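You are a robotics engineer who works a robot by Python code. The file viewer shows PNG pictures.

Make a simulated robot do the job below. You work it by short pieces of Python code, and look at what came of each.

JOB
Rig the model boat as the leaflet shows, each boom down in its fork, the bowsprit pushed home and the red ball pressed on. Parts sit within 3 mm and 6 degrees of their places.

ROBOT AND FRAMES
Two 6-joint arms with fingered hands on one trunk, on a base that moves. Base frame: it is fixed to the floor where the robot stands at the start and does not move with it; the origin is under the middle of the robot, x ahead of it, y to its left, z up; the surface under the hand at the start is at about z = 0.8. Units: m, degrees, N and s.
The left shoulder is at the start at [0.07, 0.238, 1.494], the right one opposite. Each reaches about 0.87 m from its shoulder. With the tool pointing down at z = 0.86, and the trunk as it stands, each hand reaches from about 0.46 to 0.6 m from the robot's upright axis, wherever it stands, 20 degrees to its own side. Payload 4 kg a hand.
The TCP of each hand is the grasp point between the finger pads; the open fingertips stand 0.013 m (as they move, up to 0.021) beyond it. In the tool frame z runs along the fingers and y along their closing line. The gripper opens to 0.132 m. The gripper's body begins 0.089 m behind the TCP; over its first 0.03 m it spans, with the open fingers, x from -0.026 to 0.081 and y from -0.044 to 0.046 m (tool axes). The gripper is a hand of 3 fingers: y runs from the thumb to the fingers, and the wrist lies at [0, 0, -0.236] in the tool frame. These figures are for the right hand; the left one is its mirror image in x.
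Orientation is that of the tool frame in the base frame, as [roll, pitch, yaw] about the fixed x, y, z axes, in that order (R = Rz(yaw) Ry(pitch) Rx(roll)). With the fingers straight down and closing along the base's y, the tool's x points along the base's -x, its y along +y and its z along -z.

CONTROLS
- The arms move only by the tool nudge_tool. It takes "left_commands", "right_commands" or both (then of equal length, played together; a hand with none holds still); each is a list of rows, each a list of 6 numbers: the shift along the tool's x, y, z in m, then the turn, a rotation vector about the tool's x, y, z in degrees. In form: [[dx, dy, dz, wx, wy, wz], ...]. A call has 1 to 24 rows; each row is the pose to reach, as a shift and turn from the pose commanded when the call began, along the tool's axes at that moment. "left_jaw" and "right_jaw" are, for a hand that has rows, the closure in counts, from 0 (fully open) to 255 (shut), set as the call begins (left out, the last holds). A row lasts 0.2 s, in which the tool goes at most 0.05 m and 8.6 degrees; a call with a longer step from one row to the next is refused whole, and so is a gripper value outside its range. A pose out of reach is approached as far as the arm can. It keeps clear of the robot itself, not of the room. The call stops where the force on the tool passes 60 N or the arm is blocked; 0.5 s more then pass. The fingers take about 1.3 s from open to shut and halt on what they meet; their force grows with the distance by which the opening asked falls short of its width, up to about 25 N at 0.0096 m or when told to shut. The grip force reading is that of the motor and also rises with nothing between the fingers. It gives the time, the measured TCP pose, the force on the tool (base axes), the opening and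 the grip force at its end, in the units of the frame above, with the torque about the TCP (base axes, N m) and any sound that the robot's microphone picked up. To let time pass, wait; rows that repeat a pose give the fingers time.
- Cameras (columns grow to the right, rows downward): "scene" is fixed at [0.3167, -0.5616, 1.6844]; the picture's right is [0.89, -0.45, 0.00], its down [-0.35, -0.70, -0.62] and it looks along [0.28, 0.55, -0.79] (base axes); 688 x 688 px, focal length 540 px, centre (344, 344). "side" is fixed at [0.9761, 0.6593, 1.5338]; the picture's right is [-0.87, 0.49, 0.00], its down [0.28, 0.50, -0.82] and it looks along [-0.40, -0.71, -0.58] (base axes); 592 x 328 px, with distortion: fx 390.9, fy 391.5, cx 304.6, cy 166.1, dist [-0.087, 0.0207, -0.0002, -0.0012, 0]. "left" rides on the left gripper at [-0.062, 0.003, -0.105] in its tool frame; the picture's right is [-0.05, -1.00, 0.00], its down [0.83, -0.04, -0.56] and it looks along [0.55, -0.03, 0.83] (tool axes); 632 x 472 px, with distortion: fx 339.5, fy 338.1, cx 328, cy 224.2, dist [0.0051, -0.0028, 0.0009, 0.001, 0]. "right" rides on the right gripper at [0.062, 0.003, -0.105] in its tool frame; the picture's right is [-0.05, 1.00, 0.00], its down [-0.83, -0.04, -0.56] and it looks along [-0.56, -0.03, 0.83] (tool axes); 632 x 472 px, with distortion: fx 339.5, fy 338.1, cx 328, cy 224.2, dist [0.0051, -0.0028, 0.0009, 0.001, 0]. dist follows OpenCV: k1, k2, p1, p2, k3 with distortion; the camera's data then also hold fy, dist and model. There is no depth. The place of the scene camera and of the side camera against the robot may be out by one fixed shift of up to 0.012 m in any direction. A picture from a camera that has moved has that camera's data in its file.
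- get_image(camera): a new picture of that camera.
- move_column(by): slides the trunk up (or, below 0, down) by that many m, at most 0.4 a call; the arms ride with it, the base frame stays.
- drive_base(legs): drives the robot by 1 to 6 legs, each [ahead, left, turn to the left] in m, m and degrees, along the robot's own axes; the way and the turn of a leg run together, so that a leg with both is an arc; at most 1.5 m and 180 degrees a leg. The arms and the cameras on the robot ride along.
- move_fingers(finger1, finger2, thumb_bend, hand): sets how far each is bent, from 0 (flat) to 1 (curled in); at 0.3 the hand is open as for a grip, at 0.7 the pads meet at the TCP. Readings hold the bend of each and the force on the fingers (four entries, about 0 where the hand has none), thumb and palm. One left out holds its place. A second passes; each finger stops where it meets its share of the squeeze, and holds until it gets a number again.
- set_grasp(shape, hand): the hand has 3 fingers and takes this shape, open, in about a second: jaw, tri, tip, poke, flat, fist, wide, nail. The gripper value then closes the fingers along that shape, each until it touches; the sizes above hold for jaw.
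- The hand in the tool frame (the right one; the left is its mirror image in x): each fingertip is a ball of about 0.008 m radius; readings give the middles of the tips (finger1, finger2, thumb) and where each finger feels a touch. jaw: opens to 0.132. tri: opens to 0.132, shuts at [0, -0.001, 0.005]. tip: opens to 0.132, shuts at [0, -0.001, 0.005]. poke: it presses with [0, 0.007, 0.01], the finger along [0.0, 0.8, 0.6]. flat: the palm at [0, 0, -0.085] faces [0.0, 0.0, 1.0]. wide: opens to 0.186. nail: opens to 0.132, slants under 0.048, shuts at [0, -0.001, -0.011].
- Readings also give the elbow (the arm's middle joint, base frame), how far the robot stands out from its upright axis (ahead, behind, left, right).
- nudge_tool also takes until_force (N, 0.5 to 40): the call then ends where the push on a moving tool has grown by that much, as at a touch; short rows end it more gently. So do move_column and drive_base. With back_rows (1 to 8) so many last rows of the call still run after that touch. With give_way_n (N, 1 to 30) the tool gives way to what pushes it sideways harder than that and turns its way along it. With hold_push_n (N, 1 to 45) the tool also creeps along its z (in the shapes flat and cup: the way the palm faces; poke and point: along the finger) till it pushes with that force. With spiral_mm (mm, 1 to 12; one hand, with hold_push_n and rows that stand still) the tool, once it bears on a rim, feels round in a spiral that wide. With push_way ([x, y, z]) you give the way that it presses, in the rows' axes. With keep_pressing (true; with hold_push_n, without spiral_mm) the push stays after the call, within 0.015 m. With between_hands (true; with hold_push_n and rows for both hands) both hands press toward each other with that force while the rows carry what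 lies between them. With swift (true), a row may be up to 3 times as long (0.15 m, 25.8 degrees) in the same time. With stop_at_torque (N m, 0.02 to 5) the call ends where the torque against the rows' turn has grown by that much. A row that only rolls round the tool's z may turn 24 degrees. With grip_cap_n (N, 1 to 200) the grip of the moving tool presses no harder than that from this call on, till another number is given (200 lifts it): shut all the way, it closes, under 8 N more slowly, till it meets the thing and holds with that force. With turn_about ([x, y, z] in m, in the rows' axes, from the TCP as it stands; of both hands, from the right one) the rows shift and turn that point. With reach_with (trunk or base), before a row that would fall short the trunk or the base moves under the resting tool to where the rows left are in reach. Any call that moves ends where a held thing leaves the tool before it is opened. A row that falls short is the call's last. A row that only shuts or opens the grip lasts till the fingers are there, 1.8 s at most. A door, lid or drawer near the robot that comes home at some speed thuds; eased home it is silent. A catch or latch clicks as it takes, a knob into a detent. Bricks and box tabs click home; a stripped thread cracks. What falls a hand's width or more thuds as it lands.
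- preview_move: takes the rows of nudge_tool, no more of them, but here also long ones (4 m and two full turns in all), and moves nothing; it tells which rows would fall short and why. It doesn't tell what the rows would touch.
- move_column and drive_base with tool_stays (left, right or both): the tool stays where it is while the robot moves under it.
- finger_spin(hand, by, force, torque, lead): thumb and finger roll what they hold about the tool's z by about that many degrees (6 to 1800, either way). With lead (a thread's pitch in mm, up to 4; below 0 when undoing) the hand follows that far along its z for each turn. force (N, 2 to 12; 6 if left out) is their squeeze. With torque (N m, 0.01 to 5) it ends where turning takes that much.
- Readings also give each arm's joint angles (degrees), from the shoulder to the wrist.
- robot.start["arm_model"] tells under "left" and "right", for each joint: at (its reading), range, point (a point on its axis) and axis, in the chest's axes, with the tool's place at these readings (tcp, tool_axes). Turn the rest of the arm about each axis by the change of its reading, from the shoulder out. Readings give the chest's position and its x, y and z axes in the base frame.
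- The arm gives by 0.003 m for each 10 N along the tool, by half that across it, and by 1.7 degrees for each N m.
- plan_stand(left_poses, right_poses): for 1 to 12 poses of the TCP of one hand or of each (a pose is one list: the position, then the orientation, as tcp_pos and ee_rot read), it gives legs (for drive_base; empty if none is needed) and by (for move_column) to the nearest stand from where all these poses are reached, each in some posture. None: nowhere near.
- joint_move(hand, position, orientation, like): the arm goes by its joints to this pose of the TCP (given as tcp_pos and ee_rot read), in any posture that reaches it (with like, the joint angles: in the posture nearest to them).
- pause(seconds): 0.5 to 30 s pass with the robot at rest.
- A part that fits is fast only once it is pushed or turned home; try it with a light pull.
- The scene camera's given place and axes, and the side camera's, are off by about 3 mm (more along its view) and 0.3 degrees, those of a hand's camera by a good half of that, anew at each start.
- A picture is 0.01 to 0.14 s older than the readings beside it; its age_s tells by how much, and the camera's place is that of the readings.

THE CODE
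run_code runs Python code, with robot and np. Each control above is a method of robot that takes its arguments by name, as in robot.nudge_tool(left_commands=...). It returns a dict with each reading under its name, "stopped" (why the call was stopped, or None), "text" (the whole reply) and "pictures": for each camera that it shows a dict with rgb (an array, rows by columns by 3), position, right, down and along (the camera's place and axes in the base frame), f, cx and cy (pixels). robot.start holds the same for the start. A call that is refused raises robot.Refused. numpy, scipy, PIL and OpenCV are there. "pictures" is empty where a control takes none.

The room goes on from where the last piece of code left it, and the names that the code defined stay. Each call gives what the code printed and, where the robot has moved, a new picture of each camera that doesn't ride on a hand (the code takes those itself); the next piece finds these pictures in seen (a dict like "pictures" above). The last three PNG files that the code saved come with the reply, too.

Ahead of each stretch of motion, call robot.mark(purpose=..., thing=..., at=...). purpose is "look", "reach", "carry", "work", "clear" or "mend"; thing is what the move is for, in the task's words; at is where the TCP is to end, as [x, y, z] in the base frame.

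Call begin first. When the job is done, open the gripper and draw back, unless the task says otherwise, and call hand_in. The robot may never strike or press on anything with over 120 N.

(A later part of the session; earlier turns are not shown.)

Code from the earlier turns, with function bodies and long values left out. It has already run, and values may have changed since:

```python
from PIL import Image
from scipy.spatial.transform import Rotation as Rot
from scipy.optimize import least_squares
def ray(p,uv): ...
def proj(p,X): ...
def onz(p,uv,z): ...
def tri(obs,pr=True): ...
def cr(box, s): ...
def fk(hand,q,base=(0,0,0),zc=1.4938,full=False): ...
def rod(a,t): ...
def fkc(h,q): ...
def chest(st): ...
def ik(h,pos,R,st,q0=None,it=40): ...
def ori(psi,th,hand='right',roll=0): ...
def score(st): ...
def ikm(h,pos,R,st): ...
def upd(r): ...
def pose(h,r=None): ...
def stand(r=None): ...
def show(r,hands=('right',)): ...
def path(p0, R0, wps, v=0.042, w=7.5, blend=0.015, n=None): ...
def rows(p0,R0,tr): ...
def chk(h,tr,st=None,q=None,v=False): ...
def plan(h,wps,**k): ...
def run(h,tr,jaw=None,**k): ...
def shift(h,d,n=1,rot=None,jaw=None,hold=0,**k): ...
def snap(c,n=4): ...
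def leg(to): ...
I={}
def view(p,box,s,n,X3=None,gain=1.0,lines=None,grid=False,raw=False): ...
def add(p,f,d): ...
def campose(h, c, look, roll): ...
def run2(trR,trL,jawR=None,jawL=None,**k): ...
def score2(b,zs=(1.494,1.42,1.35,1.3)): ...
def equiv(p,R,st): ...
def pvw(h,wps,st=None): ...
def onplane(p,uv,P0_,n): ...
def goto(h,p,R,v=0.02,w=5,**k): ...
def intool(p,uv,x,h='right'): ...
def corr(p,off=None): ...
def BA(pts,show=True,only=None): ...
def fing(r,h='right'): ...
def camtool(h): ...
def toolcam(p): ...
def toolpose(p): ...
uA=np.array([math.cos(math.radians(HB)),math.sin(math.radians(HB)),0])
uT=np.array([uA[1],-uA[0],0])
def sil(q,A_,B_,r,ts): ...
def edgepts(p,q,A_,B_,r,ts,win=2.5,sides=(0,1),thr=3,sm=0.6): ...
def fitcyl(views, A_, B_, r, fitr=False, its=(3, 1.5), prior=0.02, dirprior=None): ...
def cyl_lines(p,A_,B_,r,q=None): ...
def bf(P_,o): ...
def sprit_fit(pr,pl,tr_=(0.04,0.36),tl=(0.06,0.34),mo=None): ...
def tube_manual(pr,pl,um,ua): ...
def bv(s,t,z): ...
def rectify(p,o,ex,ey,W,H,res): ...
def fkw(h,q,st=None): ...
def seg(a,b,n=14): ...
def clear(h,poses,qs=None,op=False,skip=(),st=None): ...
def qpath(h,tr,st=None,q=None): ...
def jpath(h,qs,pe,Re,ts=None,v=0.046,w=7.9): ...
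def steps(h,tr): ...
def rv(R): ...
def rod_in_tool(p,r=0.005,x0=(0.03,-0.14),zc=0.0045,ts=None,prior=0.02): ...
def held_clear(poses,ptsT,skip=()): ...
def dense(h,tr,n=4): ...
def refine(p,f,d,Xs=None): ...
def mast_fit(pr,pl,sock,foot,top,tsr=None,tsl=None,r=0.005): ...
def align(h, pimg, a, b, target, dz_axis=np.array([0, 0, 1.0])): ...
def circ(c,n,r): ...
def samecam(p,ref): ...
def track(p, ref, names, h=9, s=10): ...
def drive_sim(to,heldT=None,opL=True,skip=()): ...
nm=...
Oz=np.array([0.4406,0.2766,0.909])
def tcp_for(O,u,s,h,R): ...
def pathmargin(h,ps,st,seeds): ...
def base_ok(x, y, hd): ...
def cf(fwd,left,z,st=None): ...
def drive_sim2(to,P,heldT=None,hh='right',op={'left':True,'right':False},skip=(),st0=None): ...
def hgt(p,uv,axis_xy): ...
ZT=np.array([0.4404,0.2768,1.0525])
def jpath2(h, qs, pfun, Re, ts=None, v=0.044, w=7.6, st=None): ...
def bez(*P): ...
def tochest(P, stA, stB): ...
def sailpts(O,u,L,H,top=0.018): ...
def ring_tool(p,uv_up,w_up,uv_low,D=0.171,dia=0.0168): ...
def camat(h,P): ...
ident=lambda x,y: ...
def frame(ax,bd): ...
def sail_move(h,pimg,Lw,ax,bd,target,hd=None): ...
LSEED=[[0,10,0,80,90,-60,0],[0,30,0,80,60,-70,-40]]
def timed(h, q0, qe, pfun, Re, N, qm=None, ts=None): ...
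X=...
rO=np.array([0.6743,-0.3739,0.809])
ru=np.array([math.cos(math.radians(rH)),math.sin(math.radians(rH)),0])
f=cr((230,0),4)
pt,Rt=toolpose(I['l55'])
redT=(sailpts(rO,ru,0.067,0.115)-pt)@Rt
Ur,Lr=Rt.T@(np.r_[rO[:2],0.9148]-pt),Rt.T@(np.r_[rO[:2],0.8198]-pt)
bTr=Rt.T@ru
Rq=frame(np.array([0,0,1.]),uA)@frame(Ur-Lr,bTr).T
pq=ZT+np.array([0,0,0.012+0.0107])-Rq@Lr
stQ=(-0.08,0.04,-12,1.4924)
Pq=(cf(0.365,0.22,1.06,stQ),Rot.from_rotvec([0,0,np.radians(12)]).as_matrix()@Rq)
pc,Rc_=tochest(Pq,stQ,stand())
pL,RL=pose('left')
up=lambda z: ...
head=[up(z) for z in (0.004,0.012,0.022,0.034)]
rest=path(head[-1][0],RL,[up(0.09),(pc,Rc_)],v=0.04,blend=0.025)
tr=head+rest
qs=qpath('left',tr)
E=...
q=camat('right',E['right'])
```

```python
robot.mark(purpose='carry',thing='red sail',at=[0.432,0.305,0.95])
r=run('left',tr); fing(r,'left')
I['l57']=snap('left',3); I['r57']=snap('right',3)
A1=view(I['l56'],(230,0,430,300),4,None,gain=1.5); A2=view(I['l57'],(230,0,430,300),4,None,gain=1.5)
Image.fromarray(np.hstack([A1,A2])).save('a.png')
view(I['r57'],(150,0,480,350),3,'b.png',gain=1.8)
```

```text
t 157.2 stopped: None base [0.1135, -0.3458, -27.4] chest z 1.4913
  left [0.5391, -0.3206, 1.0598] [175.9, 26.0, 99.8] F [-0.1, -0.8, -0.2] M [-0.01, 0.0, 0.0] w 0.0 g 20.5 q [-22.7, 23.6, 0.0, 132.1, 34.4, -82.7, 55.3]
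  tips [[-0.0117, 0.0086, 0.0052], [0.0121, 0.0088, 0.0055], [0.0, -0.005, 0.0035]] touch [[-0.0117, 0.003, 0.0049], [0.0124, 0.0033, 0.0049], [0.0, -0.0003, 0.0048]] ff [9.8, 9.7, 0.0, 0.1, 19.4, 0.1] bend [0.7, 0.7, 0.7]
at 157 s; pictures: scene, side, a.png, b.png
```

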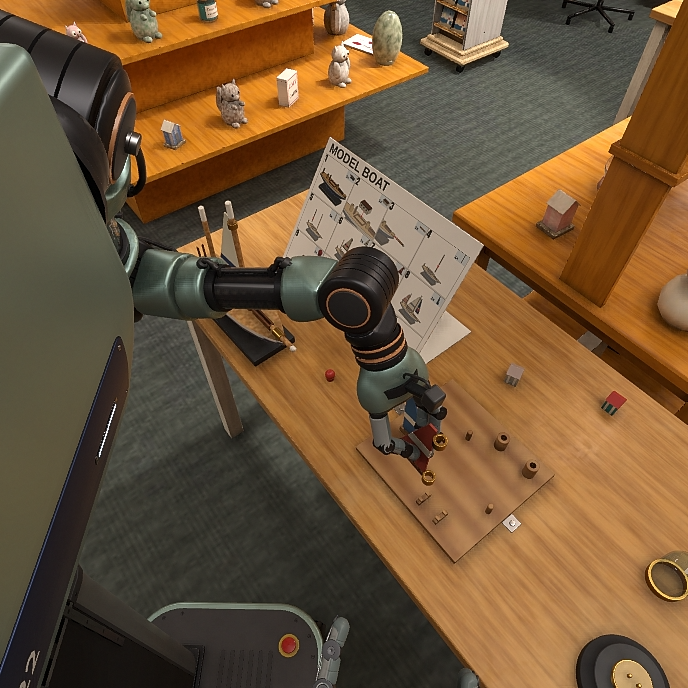

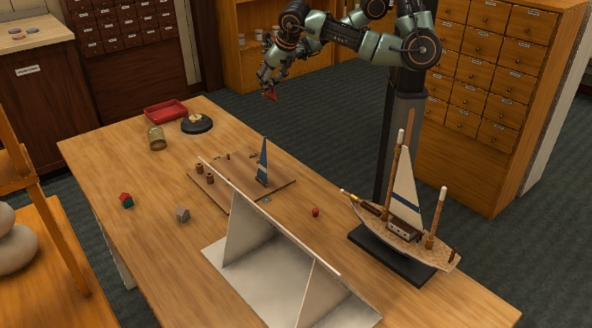

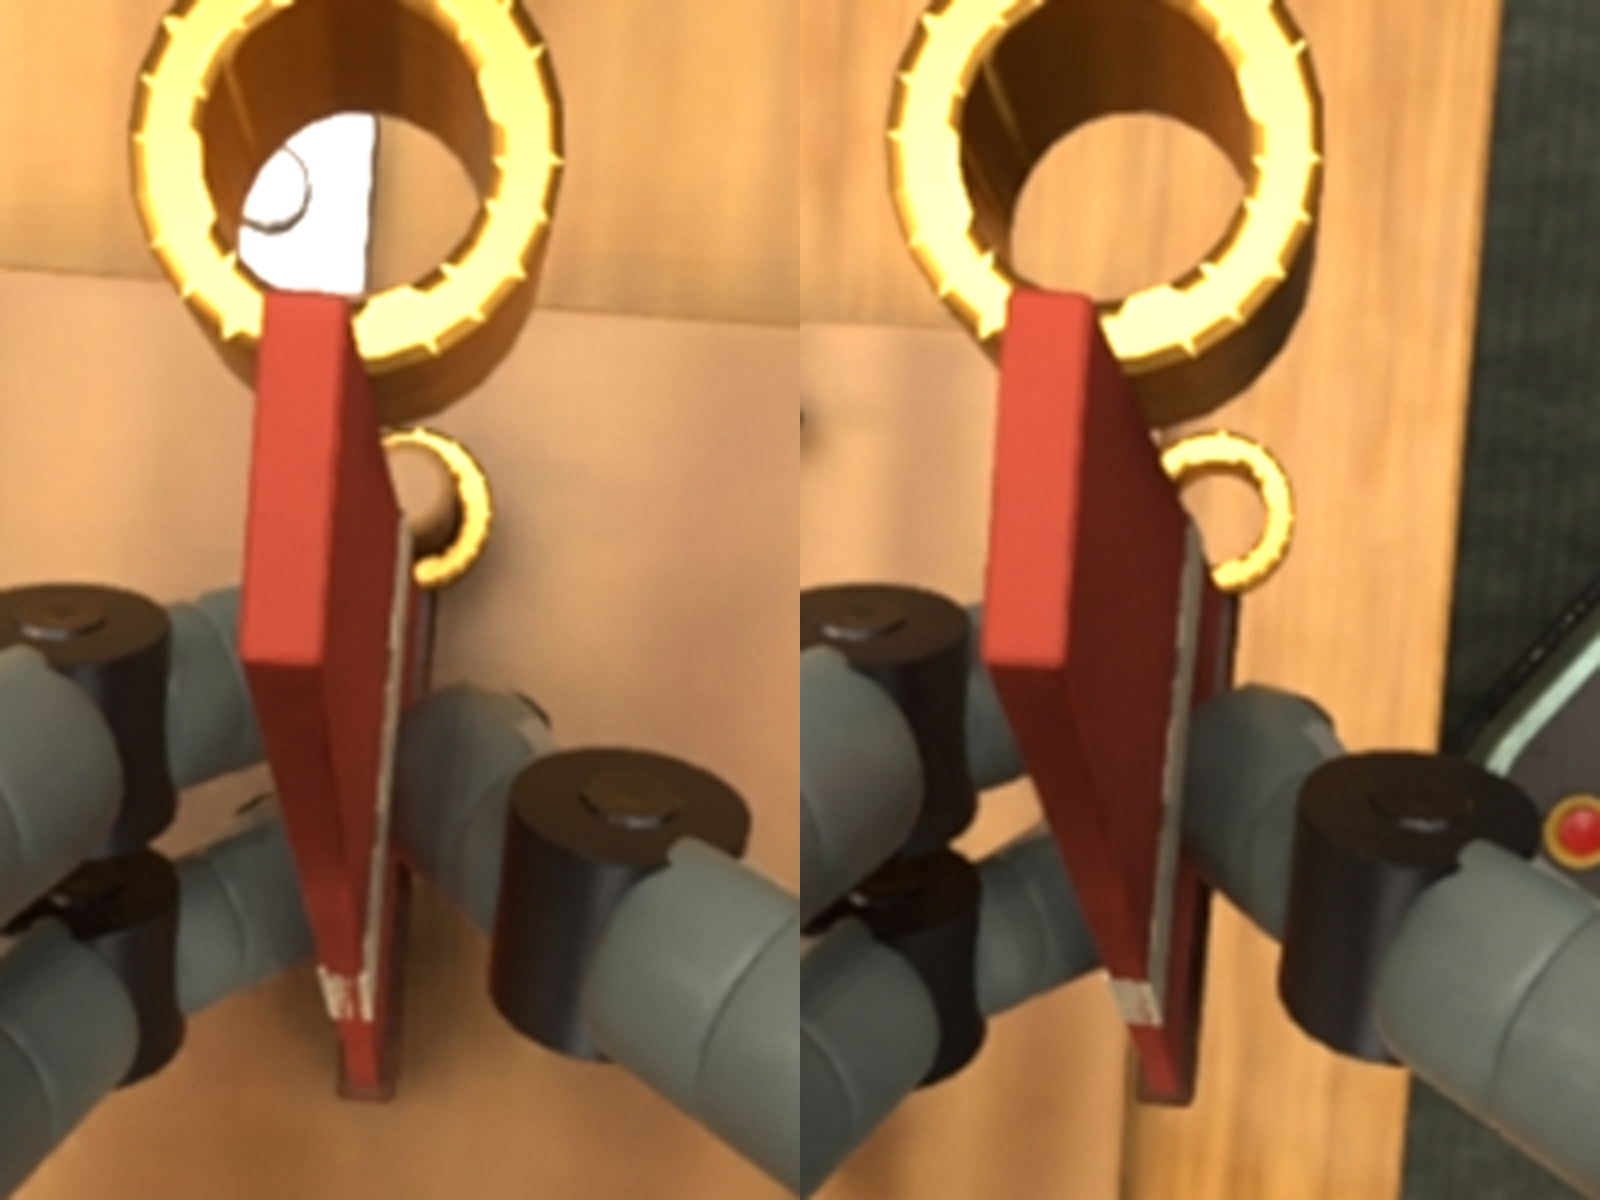

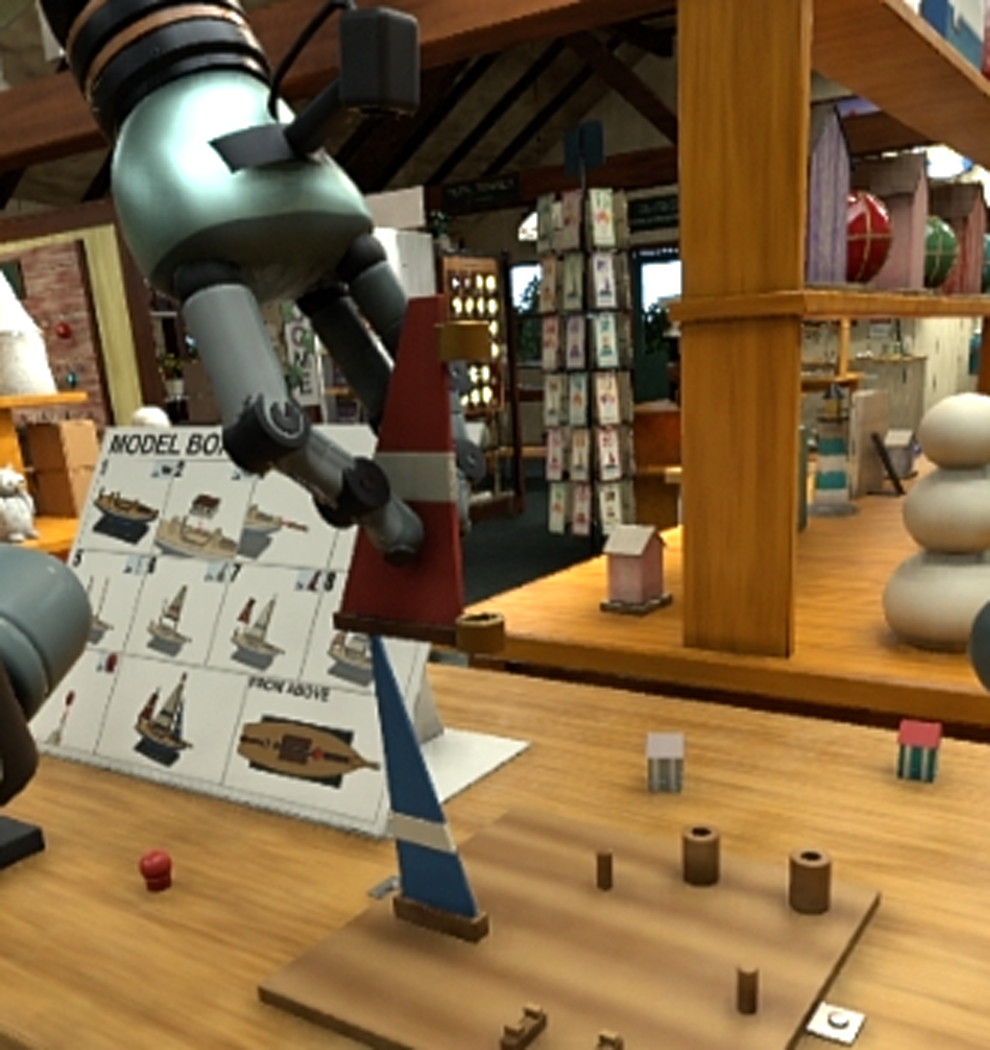

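```python
r=upd(robot.drive_base(legs=[leg(stQ)])); show(r,('right','left'))
I['l58']=snap('left',3); I['r58']=snap('right',3)
view(I['l58'],(230,0,430,300),4,'a.png',gain=1.5)
view(I['r58'],(230,60,480,330),4,'b.png',[X[k] for k in nm+['ZT']],gain=1.8)
Image.fromarray(I['l58']['rgb']).save('c.png')
```

```text
t 160.3 stopped: None base [-0.0788, 0.0405, -12.0] chest z 1.4921
  right [0.2398, -0.0429, 1.0827] [-0.2, -73.9, -121.6] F [0.5, 0.0, 0.7] M [0.02, 0.02, 0.01] w 0.1123 g 0.1 q [-21.2, -1.1, 0.0, 85.2, 112.5, -80.0, -30.9]
  left [0.3205, 0.1797, 1.0585] [176.2, 25.8, 115.3] F [-0.5, 0.1, -0.4] M [-0.01, 0.04, 0.03] w 0.0 g 20.3 q [-22.3, 23.3, 0.0, 132.0, 34.3, -83.4, 55.3]
at 160 s; pictures: scene, side, a.png, b.png, c.png
```

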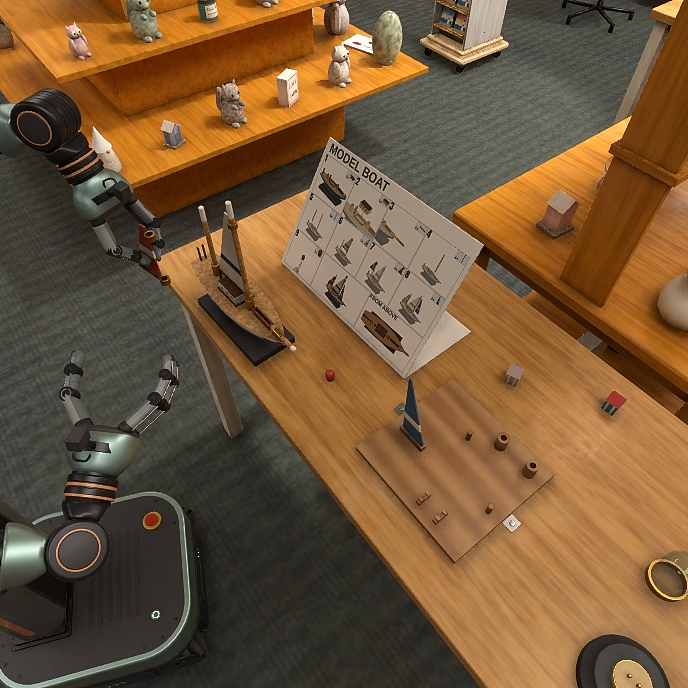

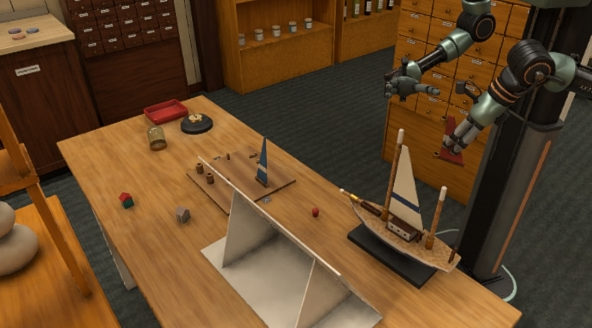

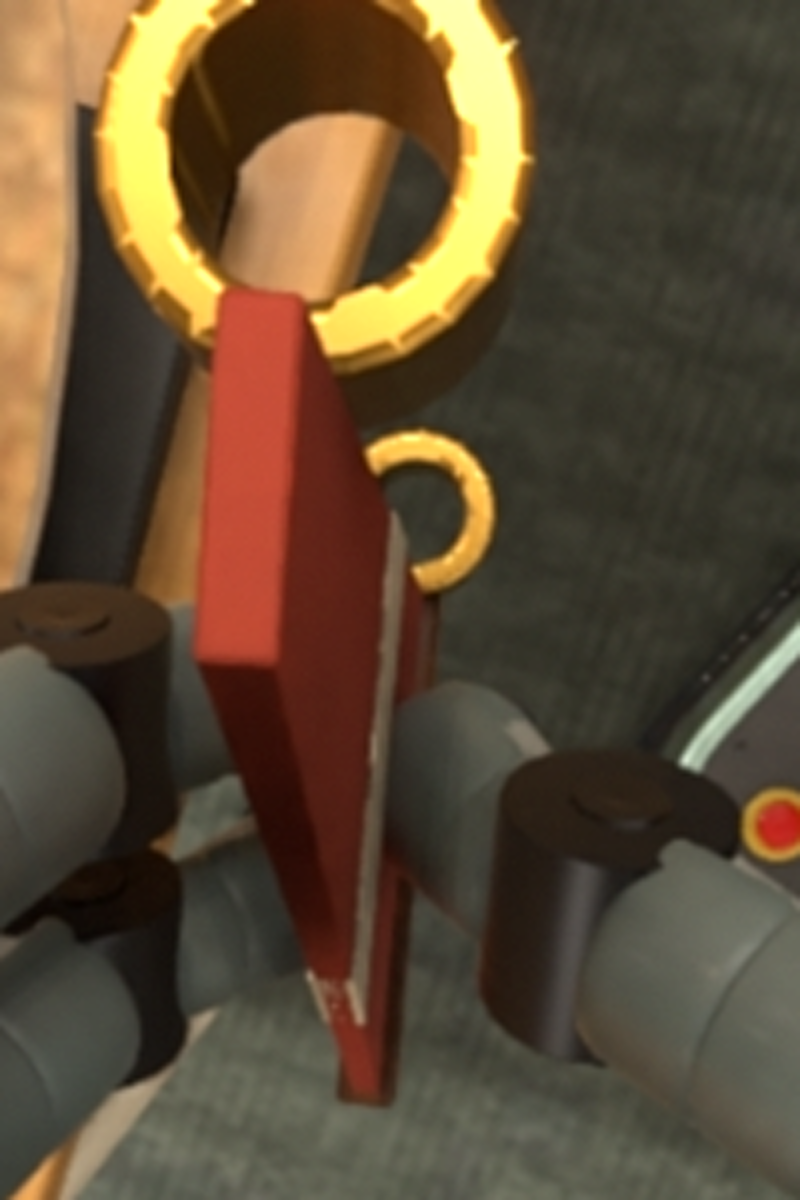

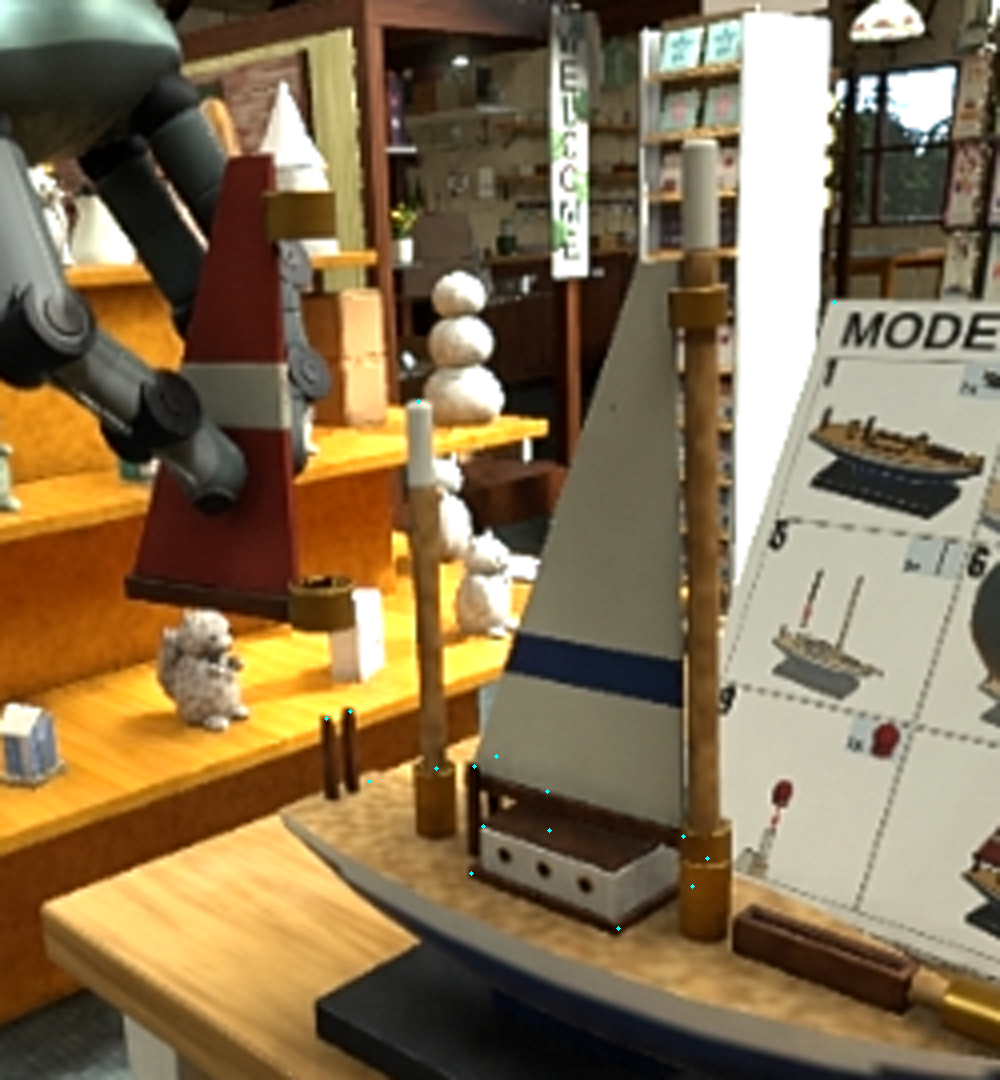

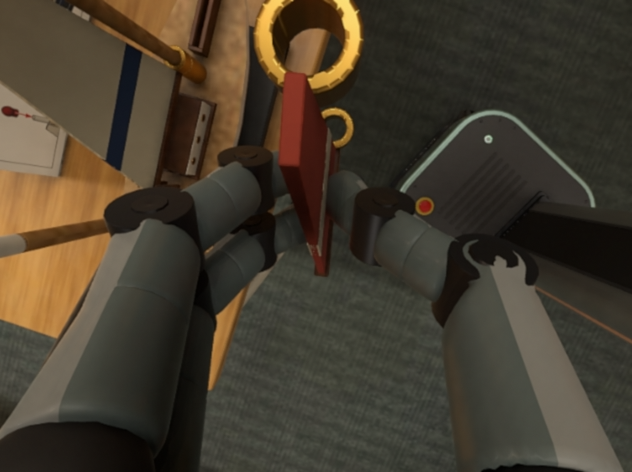

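```python
f=cr((230,0),4)
Fr=frame(np.array([0,0,1.]),ru); RM={k:Fr.T@(X[k]-rO) for k in ('red up ring','red low ring','red headF','red headA','red boom end')}
for k in RM: RM[k][1]=0
RM['red up ring'][0]=0; RM['red low ring'][0]=0; print(RM)
def pnp(p,f,d,M,t0,R0_,wup=None):
    tc=toolcam(p); P3=np.array([M[k] for k in d]); uv=np.array([f(*u) for u in d.values()])
    def fn(x):
        R=Rot.from_rotvec(x[3:]).as_matrix()@R0_; W=t0+x[:3]+P3@R.T; o=[((proj(tc,W)-uv)/0.4).ravel(),x[:3]/0.003,x[3:]/0.05]
        if wup: o.append([(0.0168*tc['f']/((W[0]-tc['position'])@tc['along'])-wup)/0.7])
        return np.concatenate(o)
    s=least_squares(fn,np.zeros(6),x_scale=1e-3); print('  pnp res',(s.fun[:2*len(d)]*0.4).round(1),'d',(s.x[:3]*1000).round(1),np.degrees(s.x[3:]).round(1))
    return t0+s.x[:3],Rot.from_rotvec(s.x[3:]).as_matrix()@R0_
pt5,Rt5=toolpose(I['l55']); t0,R0_=Rt5.T@(rO-pt5),Rt5.T@Fr
tS5,RS5=pnp(I['l55'],f,{'red up ring':(349,140),'red low ring':(412,508),'red headF':(308,294),'red headA':(285,660),'red boom end':(363,1094)},RM,t0,R0_,436/4)
tS,RS=pnp(I['l58'],f,{'red up ring':(316,141),'red low ring':(416,511),'red headF':(261,292),'red headA':(238,660),'red boom end':(365,1098)},RM,t0,R0_,436/4)
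# apply only the change since the tray, where the sail was known to be upright
dRS=RS@RS5.T; RS=dRS@R0_; tS=tS+dRS@(t0-tS5); print(tS,RS)
FB=frame(np.array([0,0,1.]),uA); Rq=FB@RS.T; pq=ZT+np.array([0,0,0.010])-Rq@tS; print(pq,Rq[:,2])
pL,RL=pose('left')
tr=plan('left',[(np.array([0.355,0.28,1.11]),Rot.from_rotvec([0,0,np.radians(4)]).as_matrix()@Rq),(pq+np.array([0,0,0.003])-uT*0.02,Rq),(pq,Rq)],v=0.036,blend=0.015)
qs=qpath('left',tr); chk('left',tr); clear('left',tr,qs,skip=('red',)); held_clear(dense('left',tr),redT,skip=('red',)); print(pvw('left',tr)); print([np.round(p,3).tolist() for p,R in tr])
```

```text
{'red up ring': array([0.    , 0.    , 0.1058]), 'red low ring': array([0.   , 0.   , 0.011]), 'red headF': array([0.008 , 0.    , 0.1151]), 'red headA': array([0.0198, 0.    , 0.1146]), 'red boom end': array([0.0666, 0.    , 0.0034])}
  pnp res [ 0.1  1.  -0.3  0.7  0.2 -1.  -0.3  0.2  0.3 -1. ] d [ 0.1 -0.1  0.1] [0.1 0.  0.1]
  pnp res [-0.   0.8 -0.2  0.8  0.3 -0.7 -0.2  0.1  0.3 -1. ] d [ 0.4 -0.8 -0.2] [ 1.2  0.2 -0.1]
[-0.0087 -0.0026  0.0498] [[ 0.8998  0.0035 -0.4362]
 [ 0.0409 -0.9962  0.0766]
 [-0.4343 -0.0867 -0.8966]]
[0.4319 0.3051 1.1036] [ 0.1839 -0.4029 -0.8966]
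left 7 margins [12, 13, 14, -99, 25, 32, 34] maxstep 24 q end [-10.  60.   0. 110.  75. -69.  41.] elbow [0.1004 0.5312 1.3315] wrist [0.3885 0.4003 1.3155]
  clear mm {'miz': (39, 6, 0)}
  held clear mm {'mainsail': (64, 27), 'miz': (4, 27)}
left hand would fall short: row 4 (row 4: the arm can't take that pose from this posture; short by 0.02 m and 1.0 degrees; another posture of the arm reaches the last pose; with reach_with the robot looks for a place from which th
[[0.326, 0.195, 1.066], [0.336, 0.225, 1.082], [0.346, 0.255, 1.097], [0.363, 0.28, 1.108], [0.393, 0.294, 1.108], [0.42, 0.302, 1.105], [0.432, 0.305, 1.104]]
at 160 s; pictures: scene, side
```

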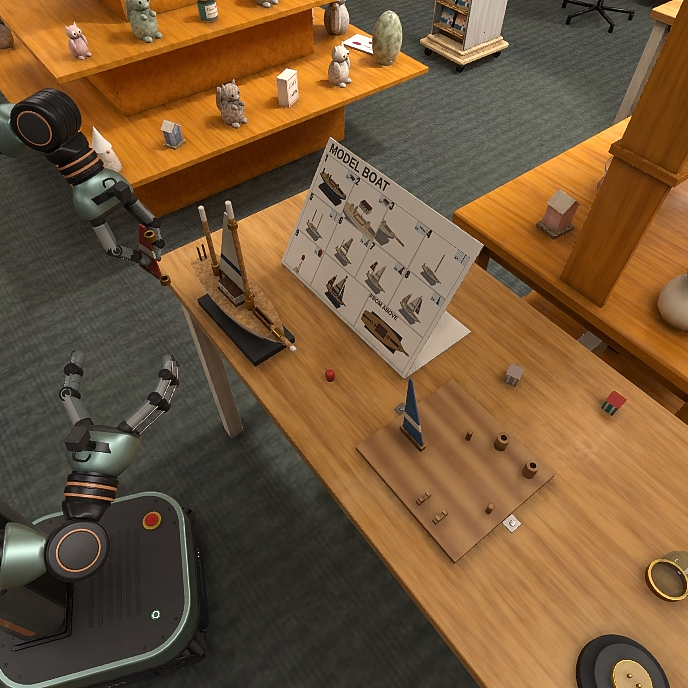

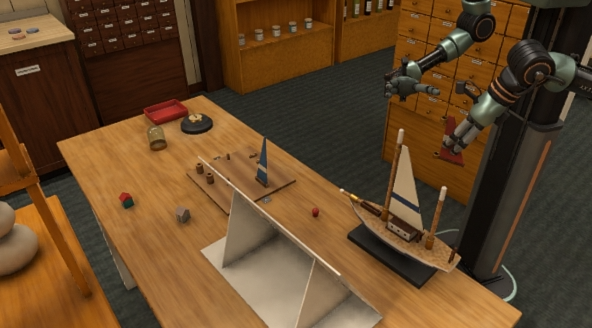

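```python
tr=plan('left',[(np.array([0.385,0.245,1.106]),Rot.from_rotvec([0,0,np.radians(4)]).as_matrix()@Rq),(pq,Rq)],v=0.034,blend=0.012)
qs=qpath('left',tr); chk('left',tr,v=False); print(np.round(qs)); clear('left',dense('left',tr),skip=('red',)); held_clear(dense('left',tr),redT,skip=('red',)); t_=pvw('left',tr); print(t_); print([np.round(p,3).tolist() for p,R in tr])
```

```text
left 7 margins [13, 15, 17, 21, 27, 32, 34] maxstep 11 q end [-10.  60.   0. 110.  75. -69.  41.] elbow [0.1004 0.5312 1.3315] wrist [0.3885 0.4003 1.3155]
[[-21.  29.   0. 131.  39. -81.  57.]
 [-19.  40.   0. 129.  48. -78.  59.]
 [-17.  49.   0. 127.  56. -74.  59.]
 [-15.  56.   0. 123.  64. -70.  55.]
 [-13.  59.   0. 117.  70. -68.  49.]
 [-11.  60.   0. 112.  74. -68.  43.]
 [-10.  60.   0. 110.  75. -69.  41.]]
  clear mm {'miz': (37, 22, 0)}
  held clear mm {'mainsail': (49, 17), 'miz': (3, 25)}
every row is in reach
[[0.33, 0.19, 1.066], [0.35, 0.21, 1.08], [0.37, 0.23, 1.095], [0.39, 0.252, 1.105], [0.409, 0.276, 1.105], [0.425, 0.296, 1.104], [0.432, 0.305, 1.104]]
at 160 s; pictures: scene, side
```

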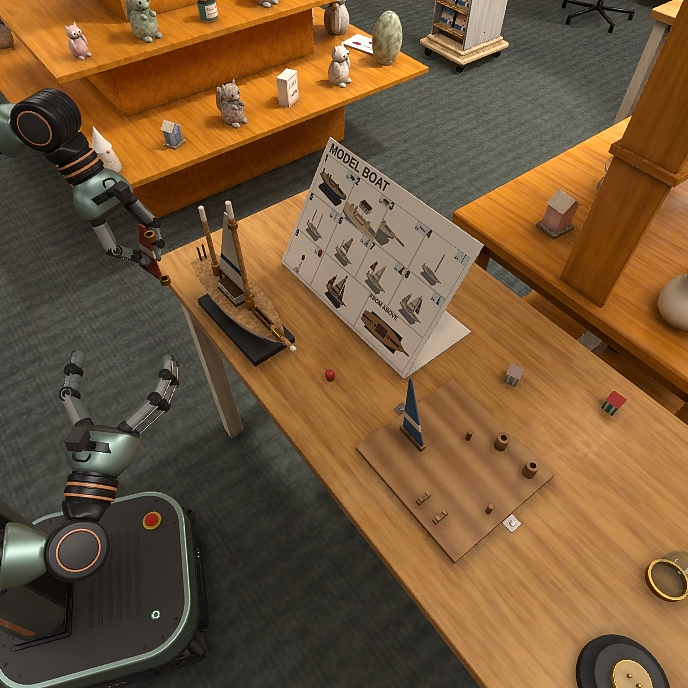

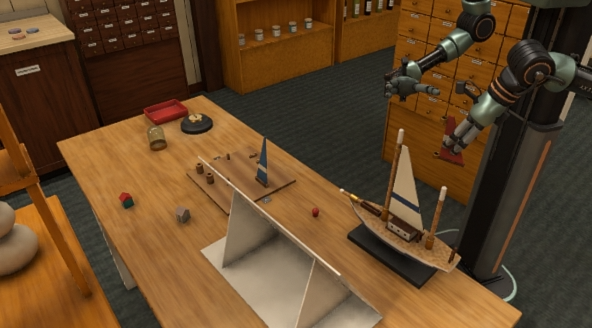

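```python
tr=[(p+np.array([0,0,0.004*min(1,(i+1)/3)]),R) for i,(p,R) in enumerate(tr)]
r=run('left',tr)
I['l59']=snap('left',3); I['r59']=snap('right',3)
view(I['l59'],(230,0,430,300),4,'a.png',[X[k] for k in nm+['ZT']],gain=1.5)
view(I['r59'],(280,50,400,280),5,'b.png',[X[k] for k in nm+['ZT']],gain=1.8)
view(I['l59'],(300,80,380,180),10,'c.png',gain=1.5)
```

```text
t 162.3 stopped: None base [-0.0789, 0.0405, -12.0] chest z 1.492
  left [0.4333, 0.3054, 1.1079] [175.0, 25.8, 103.8] F [1.0, 0.6, 0.7] M [-0.01, 0.02, 0.02] w 0.0 g 20.0 q [-9.4, 60.8, 0.0, 110.1, 75.1, -69.6, 41.6]
at 162 s; pictures: scene, side, a.png, b.png, c.png
```

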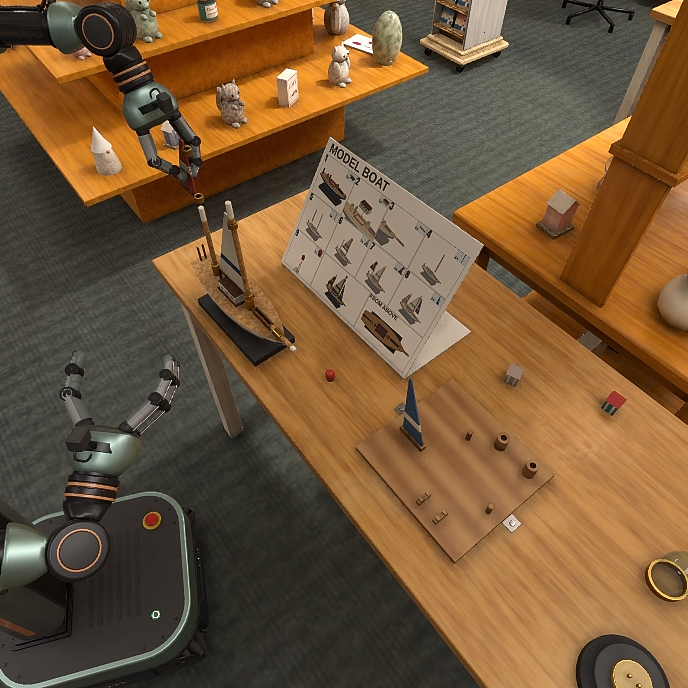

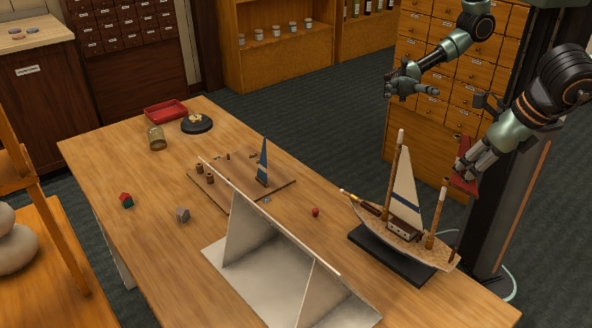

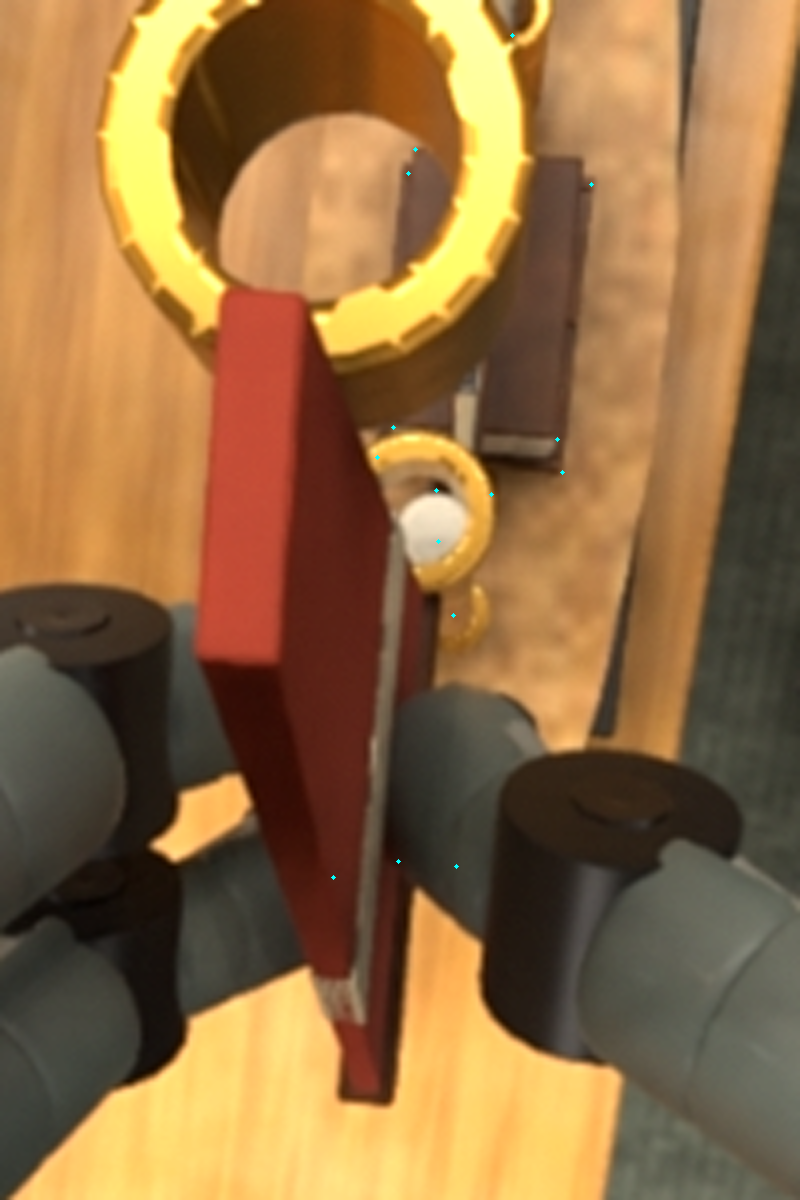

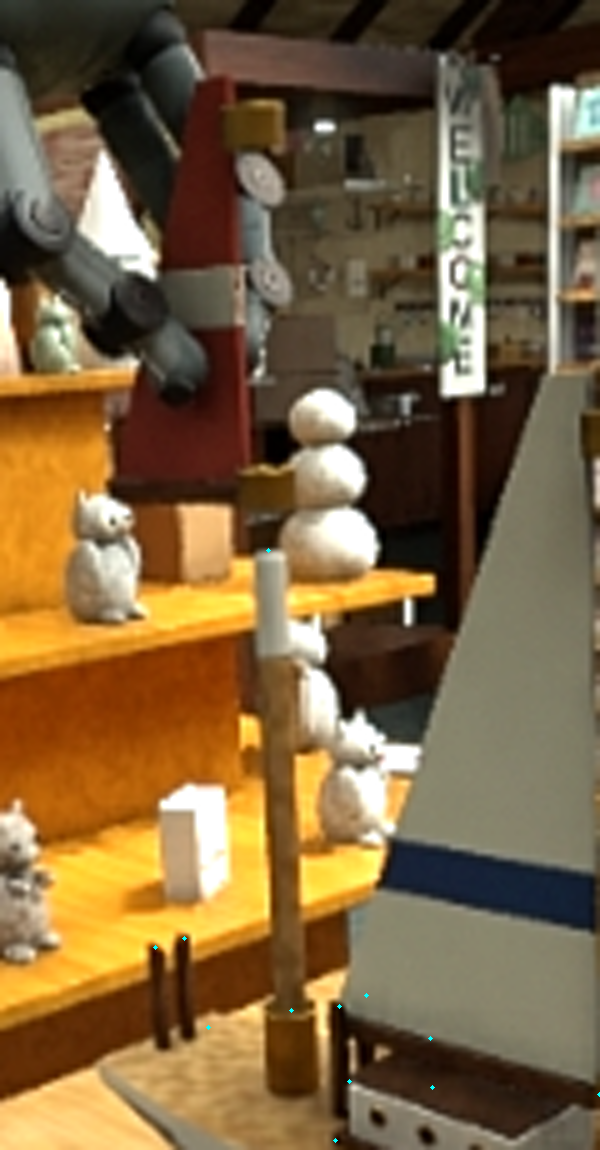

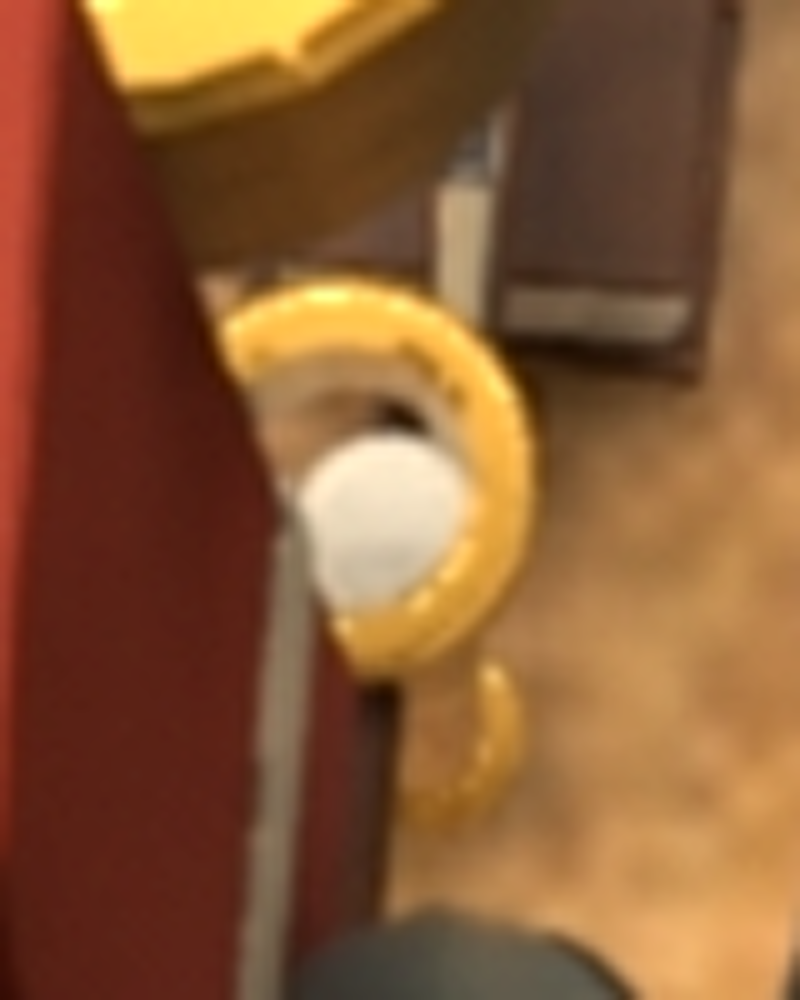

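```python
X['ZTs']=ZT-np.array([0,0,0.002]); f4=cr((230,0),4); f10=cr((300,80),10)
refine(I['l59'],ident,{'ZTs':f10(395,530),'sock miz':f10(430,735),'roofAN':f10(690,291),'frame4':f10(698,379),'frame3':f4(590,185)})
tS2,RS2=pnp(I['l59'],f4,{'red up ring':(317,141),'red low ring':(416,511),'red headF':(263,292),'red headA':(240,660),'red boom end':(366,1098)},RM,t0,R0_,436/4)
RS=RS2@RS5.T@R0_; tS=tS2+RS2@RS5.T@(t0-tS5)
pt,Rt=toolpose(I['l59']); Ow=pt+Rt@tS; Fw=Rt@RS; print('ring bottom-ZT',bf(Ow,ZT),'axis',bf(Fw[:,2]*0.1,np.zeros(3)),'boom',bf(Fw[:,0]*0.06,np.zeros(3)))
Lw=pt+Rt@(tS2+RS2@RM['red low ring']); o,v=ray(corr(I['l59']),f10(339,474)); Lw=o+v*((Lw-o)@v); print('ring top (own ray)',bf(Lw,ZT))
f5=cr((280,50),5)
refine(I['r59'],f5,{'ZT':(271,551),'sock miz':(290,1010),'forkA1':(183,938),'forkA2':(156,947),'roofAN':(349,1082)})
q=corr(I['r59'])
for nme,u,P in [('low ring',(267,491),Ow+Fw[:,2]*0.0053),('up ring',(255,127),Ow+Fw[:,2]*0.1005)]: print(nme,np.array(f5(*u))-proj(q,P),'px; mm/px',np.linalg.norm(P-q['position'])/q['f']*1000)
view(I['r59'],(290,55,350,185),9,'a.png',gain=1.8,lines=[circ(Ow+Fw[:,2]*h,Fw[:,2],0.0084) for h in (0,0.0107,0.0953,0.1058)]+cyl_lines(I['r59'],Oz,ZT,0.0049))
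```

```text
refine left [-0.03  1.8  -0.15] [ 0.21  0.06 -0.01] res [-0.1  0.5  0.  -0.2 -0.1  0.2  0.4 -0.2 -0.1 -0.4]
  pnp res [-0.   0.8 -0.2  0.8  0.2 -0.7 -0.2  0.1  0.2 -1. ] d [ 0.4 -0.8 -0.2] [ 1.2  0.2 -0.1]
ring bottom-ZT [ 1.5   1.65 13.52] axis [  0.08  -0.23 100.  ] boom [60.   -0.61 -0.05]
ring top (own ray) [ 1.05  1.62 24.42]
  refine right [-0.06 -0.08 -0.02] [ 0.    0.   -0.06] res [-0.5 -0.   0.3  0.   0.2  0.1 -0.2  0.   0.1 -0.1]
low ring [0.1864 1.4183] px; mm/px 1.470377575933028
up ring [1.1043 0.4264] px; mm/px 1.4745614275128496
at 162 s; pictures: a.png
```

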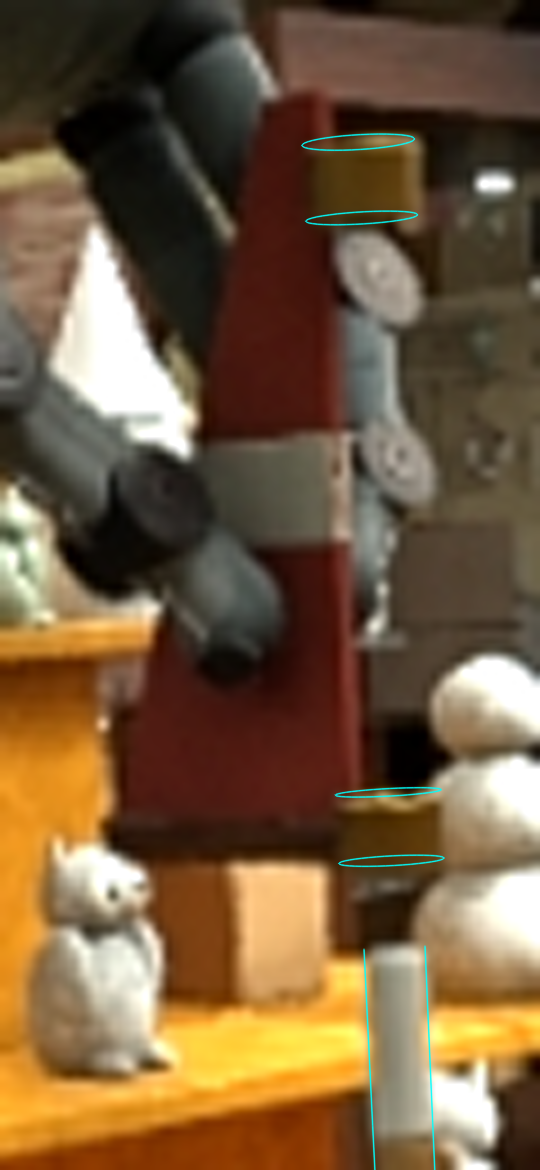

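```python
dp,w=sail_move('left',I['l59'],ZT+bv(1.2,1.6,12.5),Fw[:,2],Fw[:,0],ZT+np.array([0,0,0.003])); print(dp,w)
r=shift('left',dp,n=2,rot=w)
I['l60']=snap('left',3); I['r60']=snap('right',3); samecam(I['r60'],I['r59'])
view(I['l60'],(300,80,380,180),10,'a.png',gain=1.5)
view(I['r60'],(290,55,350,185),9,'b.png',gain=1.8,lines=cyl_lines(I['r60'],Oz,ZT+np.array([0,0,0.12]),0.0084))
```

```text
[-0.0009 -0.0015 -0.0095] [ 0.014   0.1371 -0.5839]
t 162.9 stopped: None base [-0.0789, 0.0405, -12.0] chest z 1.492
  left [0.4309, 0.3031, 1.0986] [175.2, 25.8, 102.8] F [-0.1, 0.2, -0.2] M [0.0, 0.0, 0.02] w 0.0 g 20.3 q [-9.1, 58.4, 0.0, 109.2, 73.9, -70.7, 39.5]
at 163 s; pictures: scene, side, a.png, b.png
```

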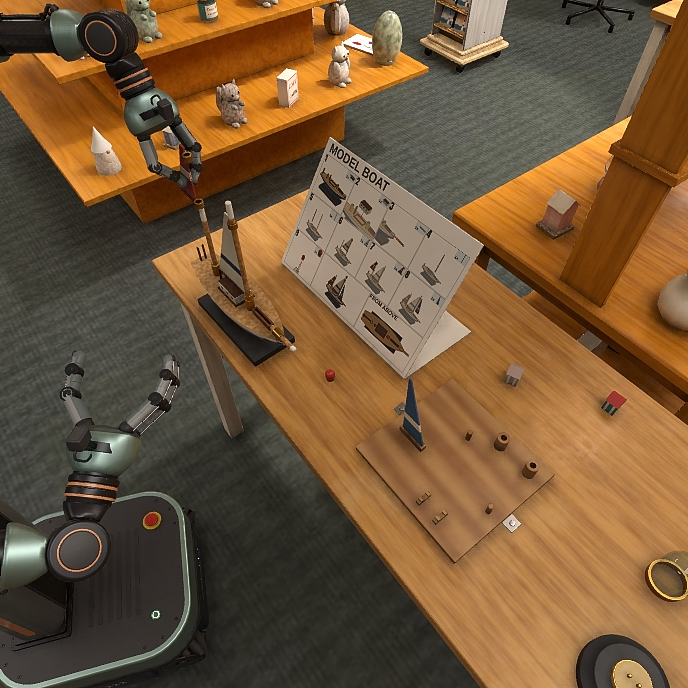

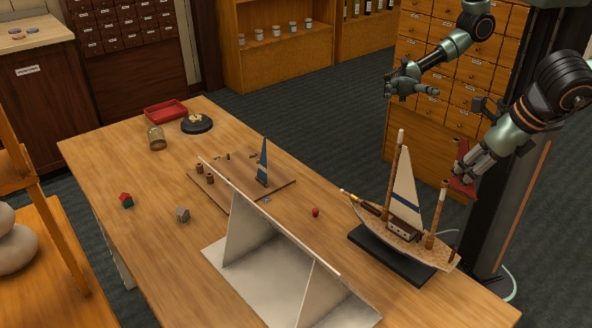

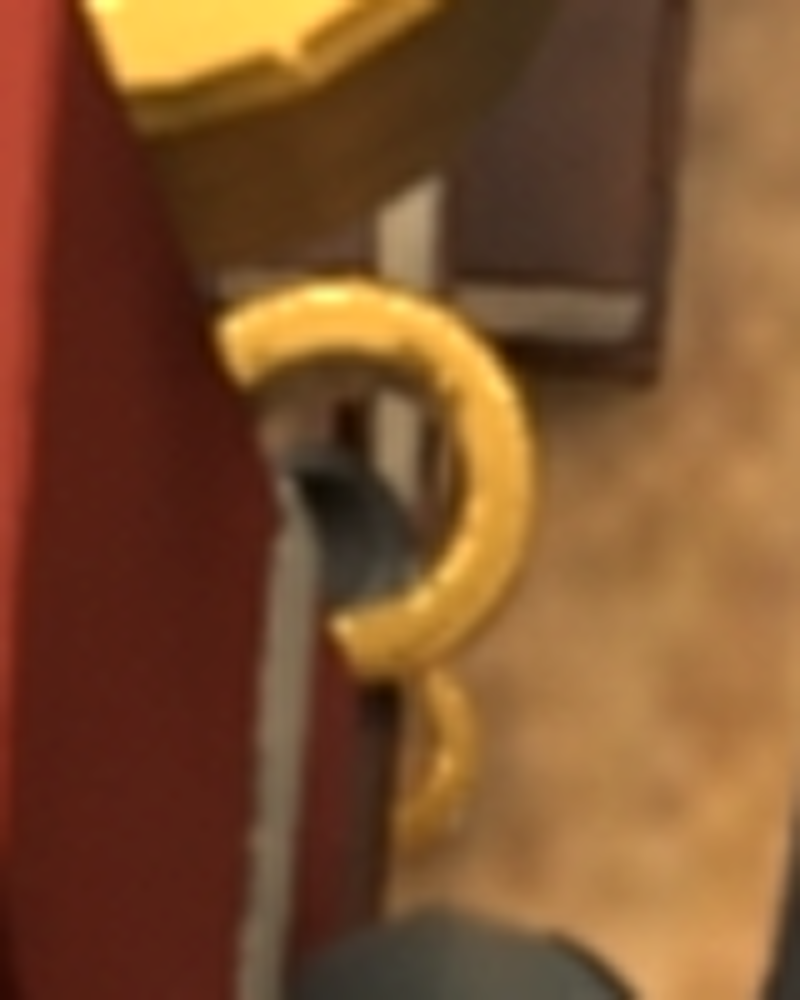

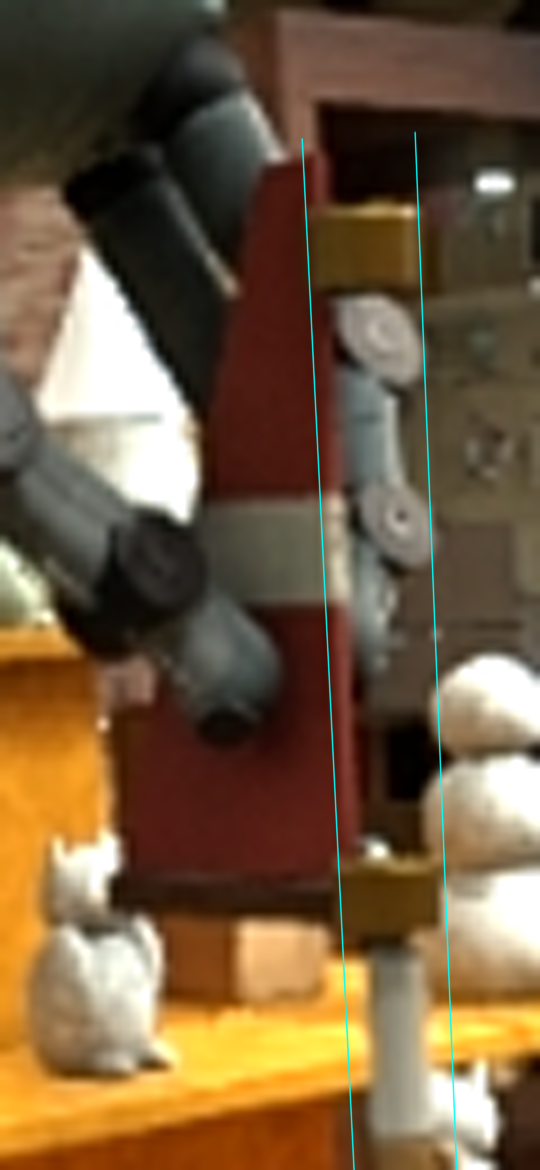

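```python
p0,R0=pose('left')
tr=[(p0+bv(0.7,1.3,-z),R0) for z in (0.3,2.5,6,11,16,20)]
r=run('left',tr,until_force=2.5); fing(r,'left')
I['l61']=snap('left',3); I['r61']=snap('right',3); samecam(I['r61'],I['r59'])
view(I['l61'],(300,80,380,180),10,'a.png',gain=1.5)
view(I['r61'],(290,65,350,260),7,'b.png',gain=1.8,lines=cyl_lines(I['r61'],Oz,ZT+np.array([0,0,0.12]),0.0084))
view(I['l61'],(230,0,430,300),4,'c.png',gain=1.5)
```

```text
t 164.5 stopped: None base [-0.0789, 0.0405, -12.0] chest z 1.492
  left [0.4319, 0.3053, 1.0799] [175.1, 25.8, 102.9] F [0.2, -0.6, -0.1] M [-0.01, 0.0, 0.0] w 0.0 g 19.9 q [-8.7, 54.6, 0.0, 106.8, 71.2, -71.6, 36.8]
  tips [[-0.0127, 0.0082, 0.0051], [0.0121, 0.0081, 0.005], [-0.0001, -0.0058, 0.004]] touch [[-0.0109, 0.0027, 0.0041], [0.0122, 0.0025, 0.0052], [0.0, 0.0, 0.0033]] ff [9.3, 9.2, 0.1, 0.0, 18.6, 0.0] bend [0.7, 0.7, 0.7]
at 165 s; pictures: scene, side, a.png, b.png, c.png
```

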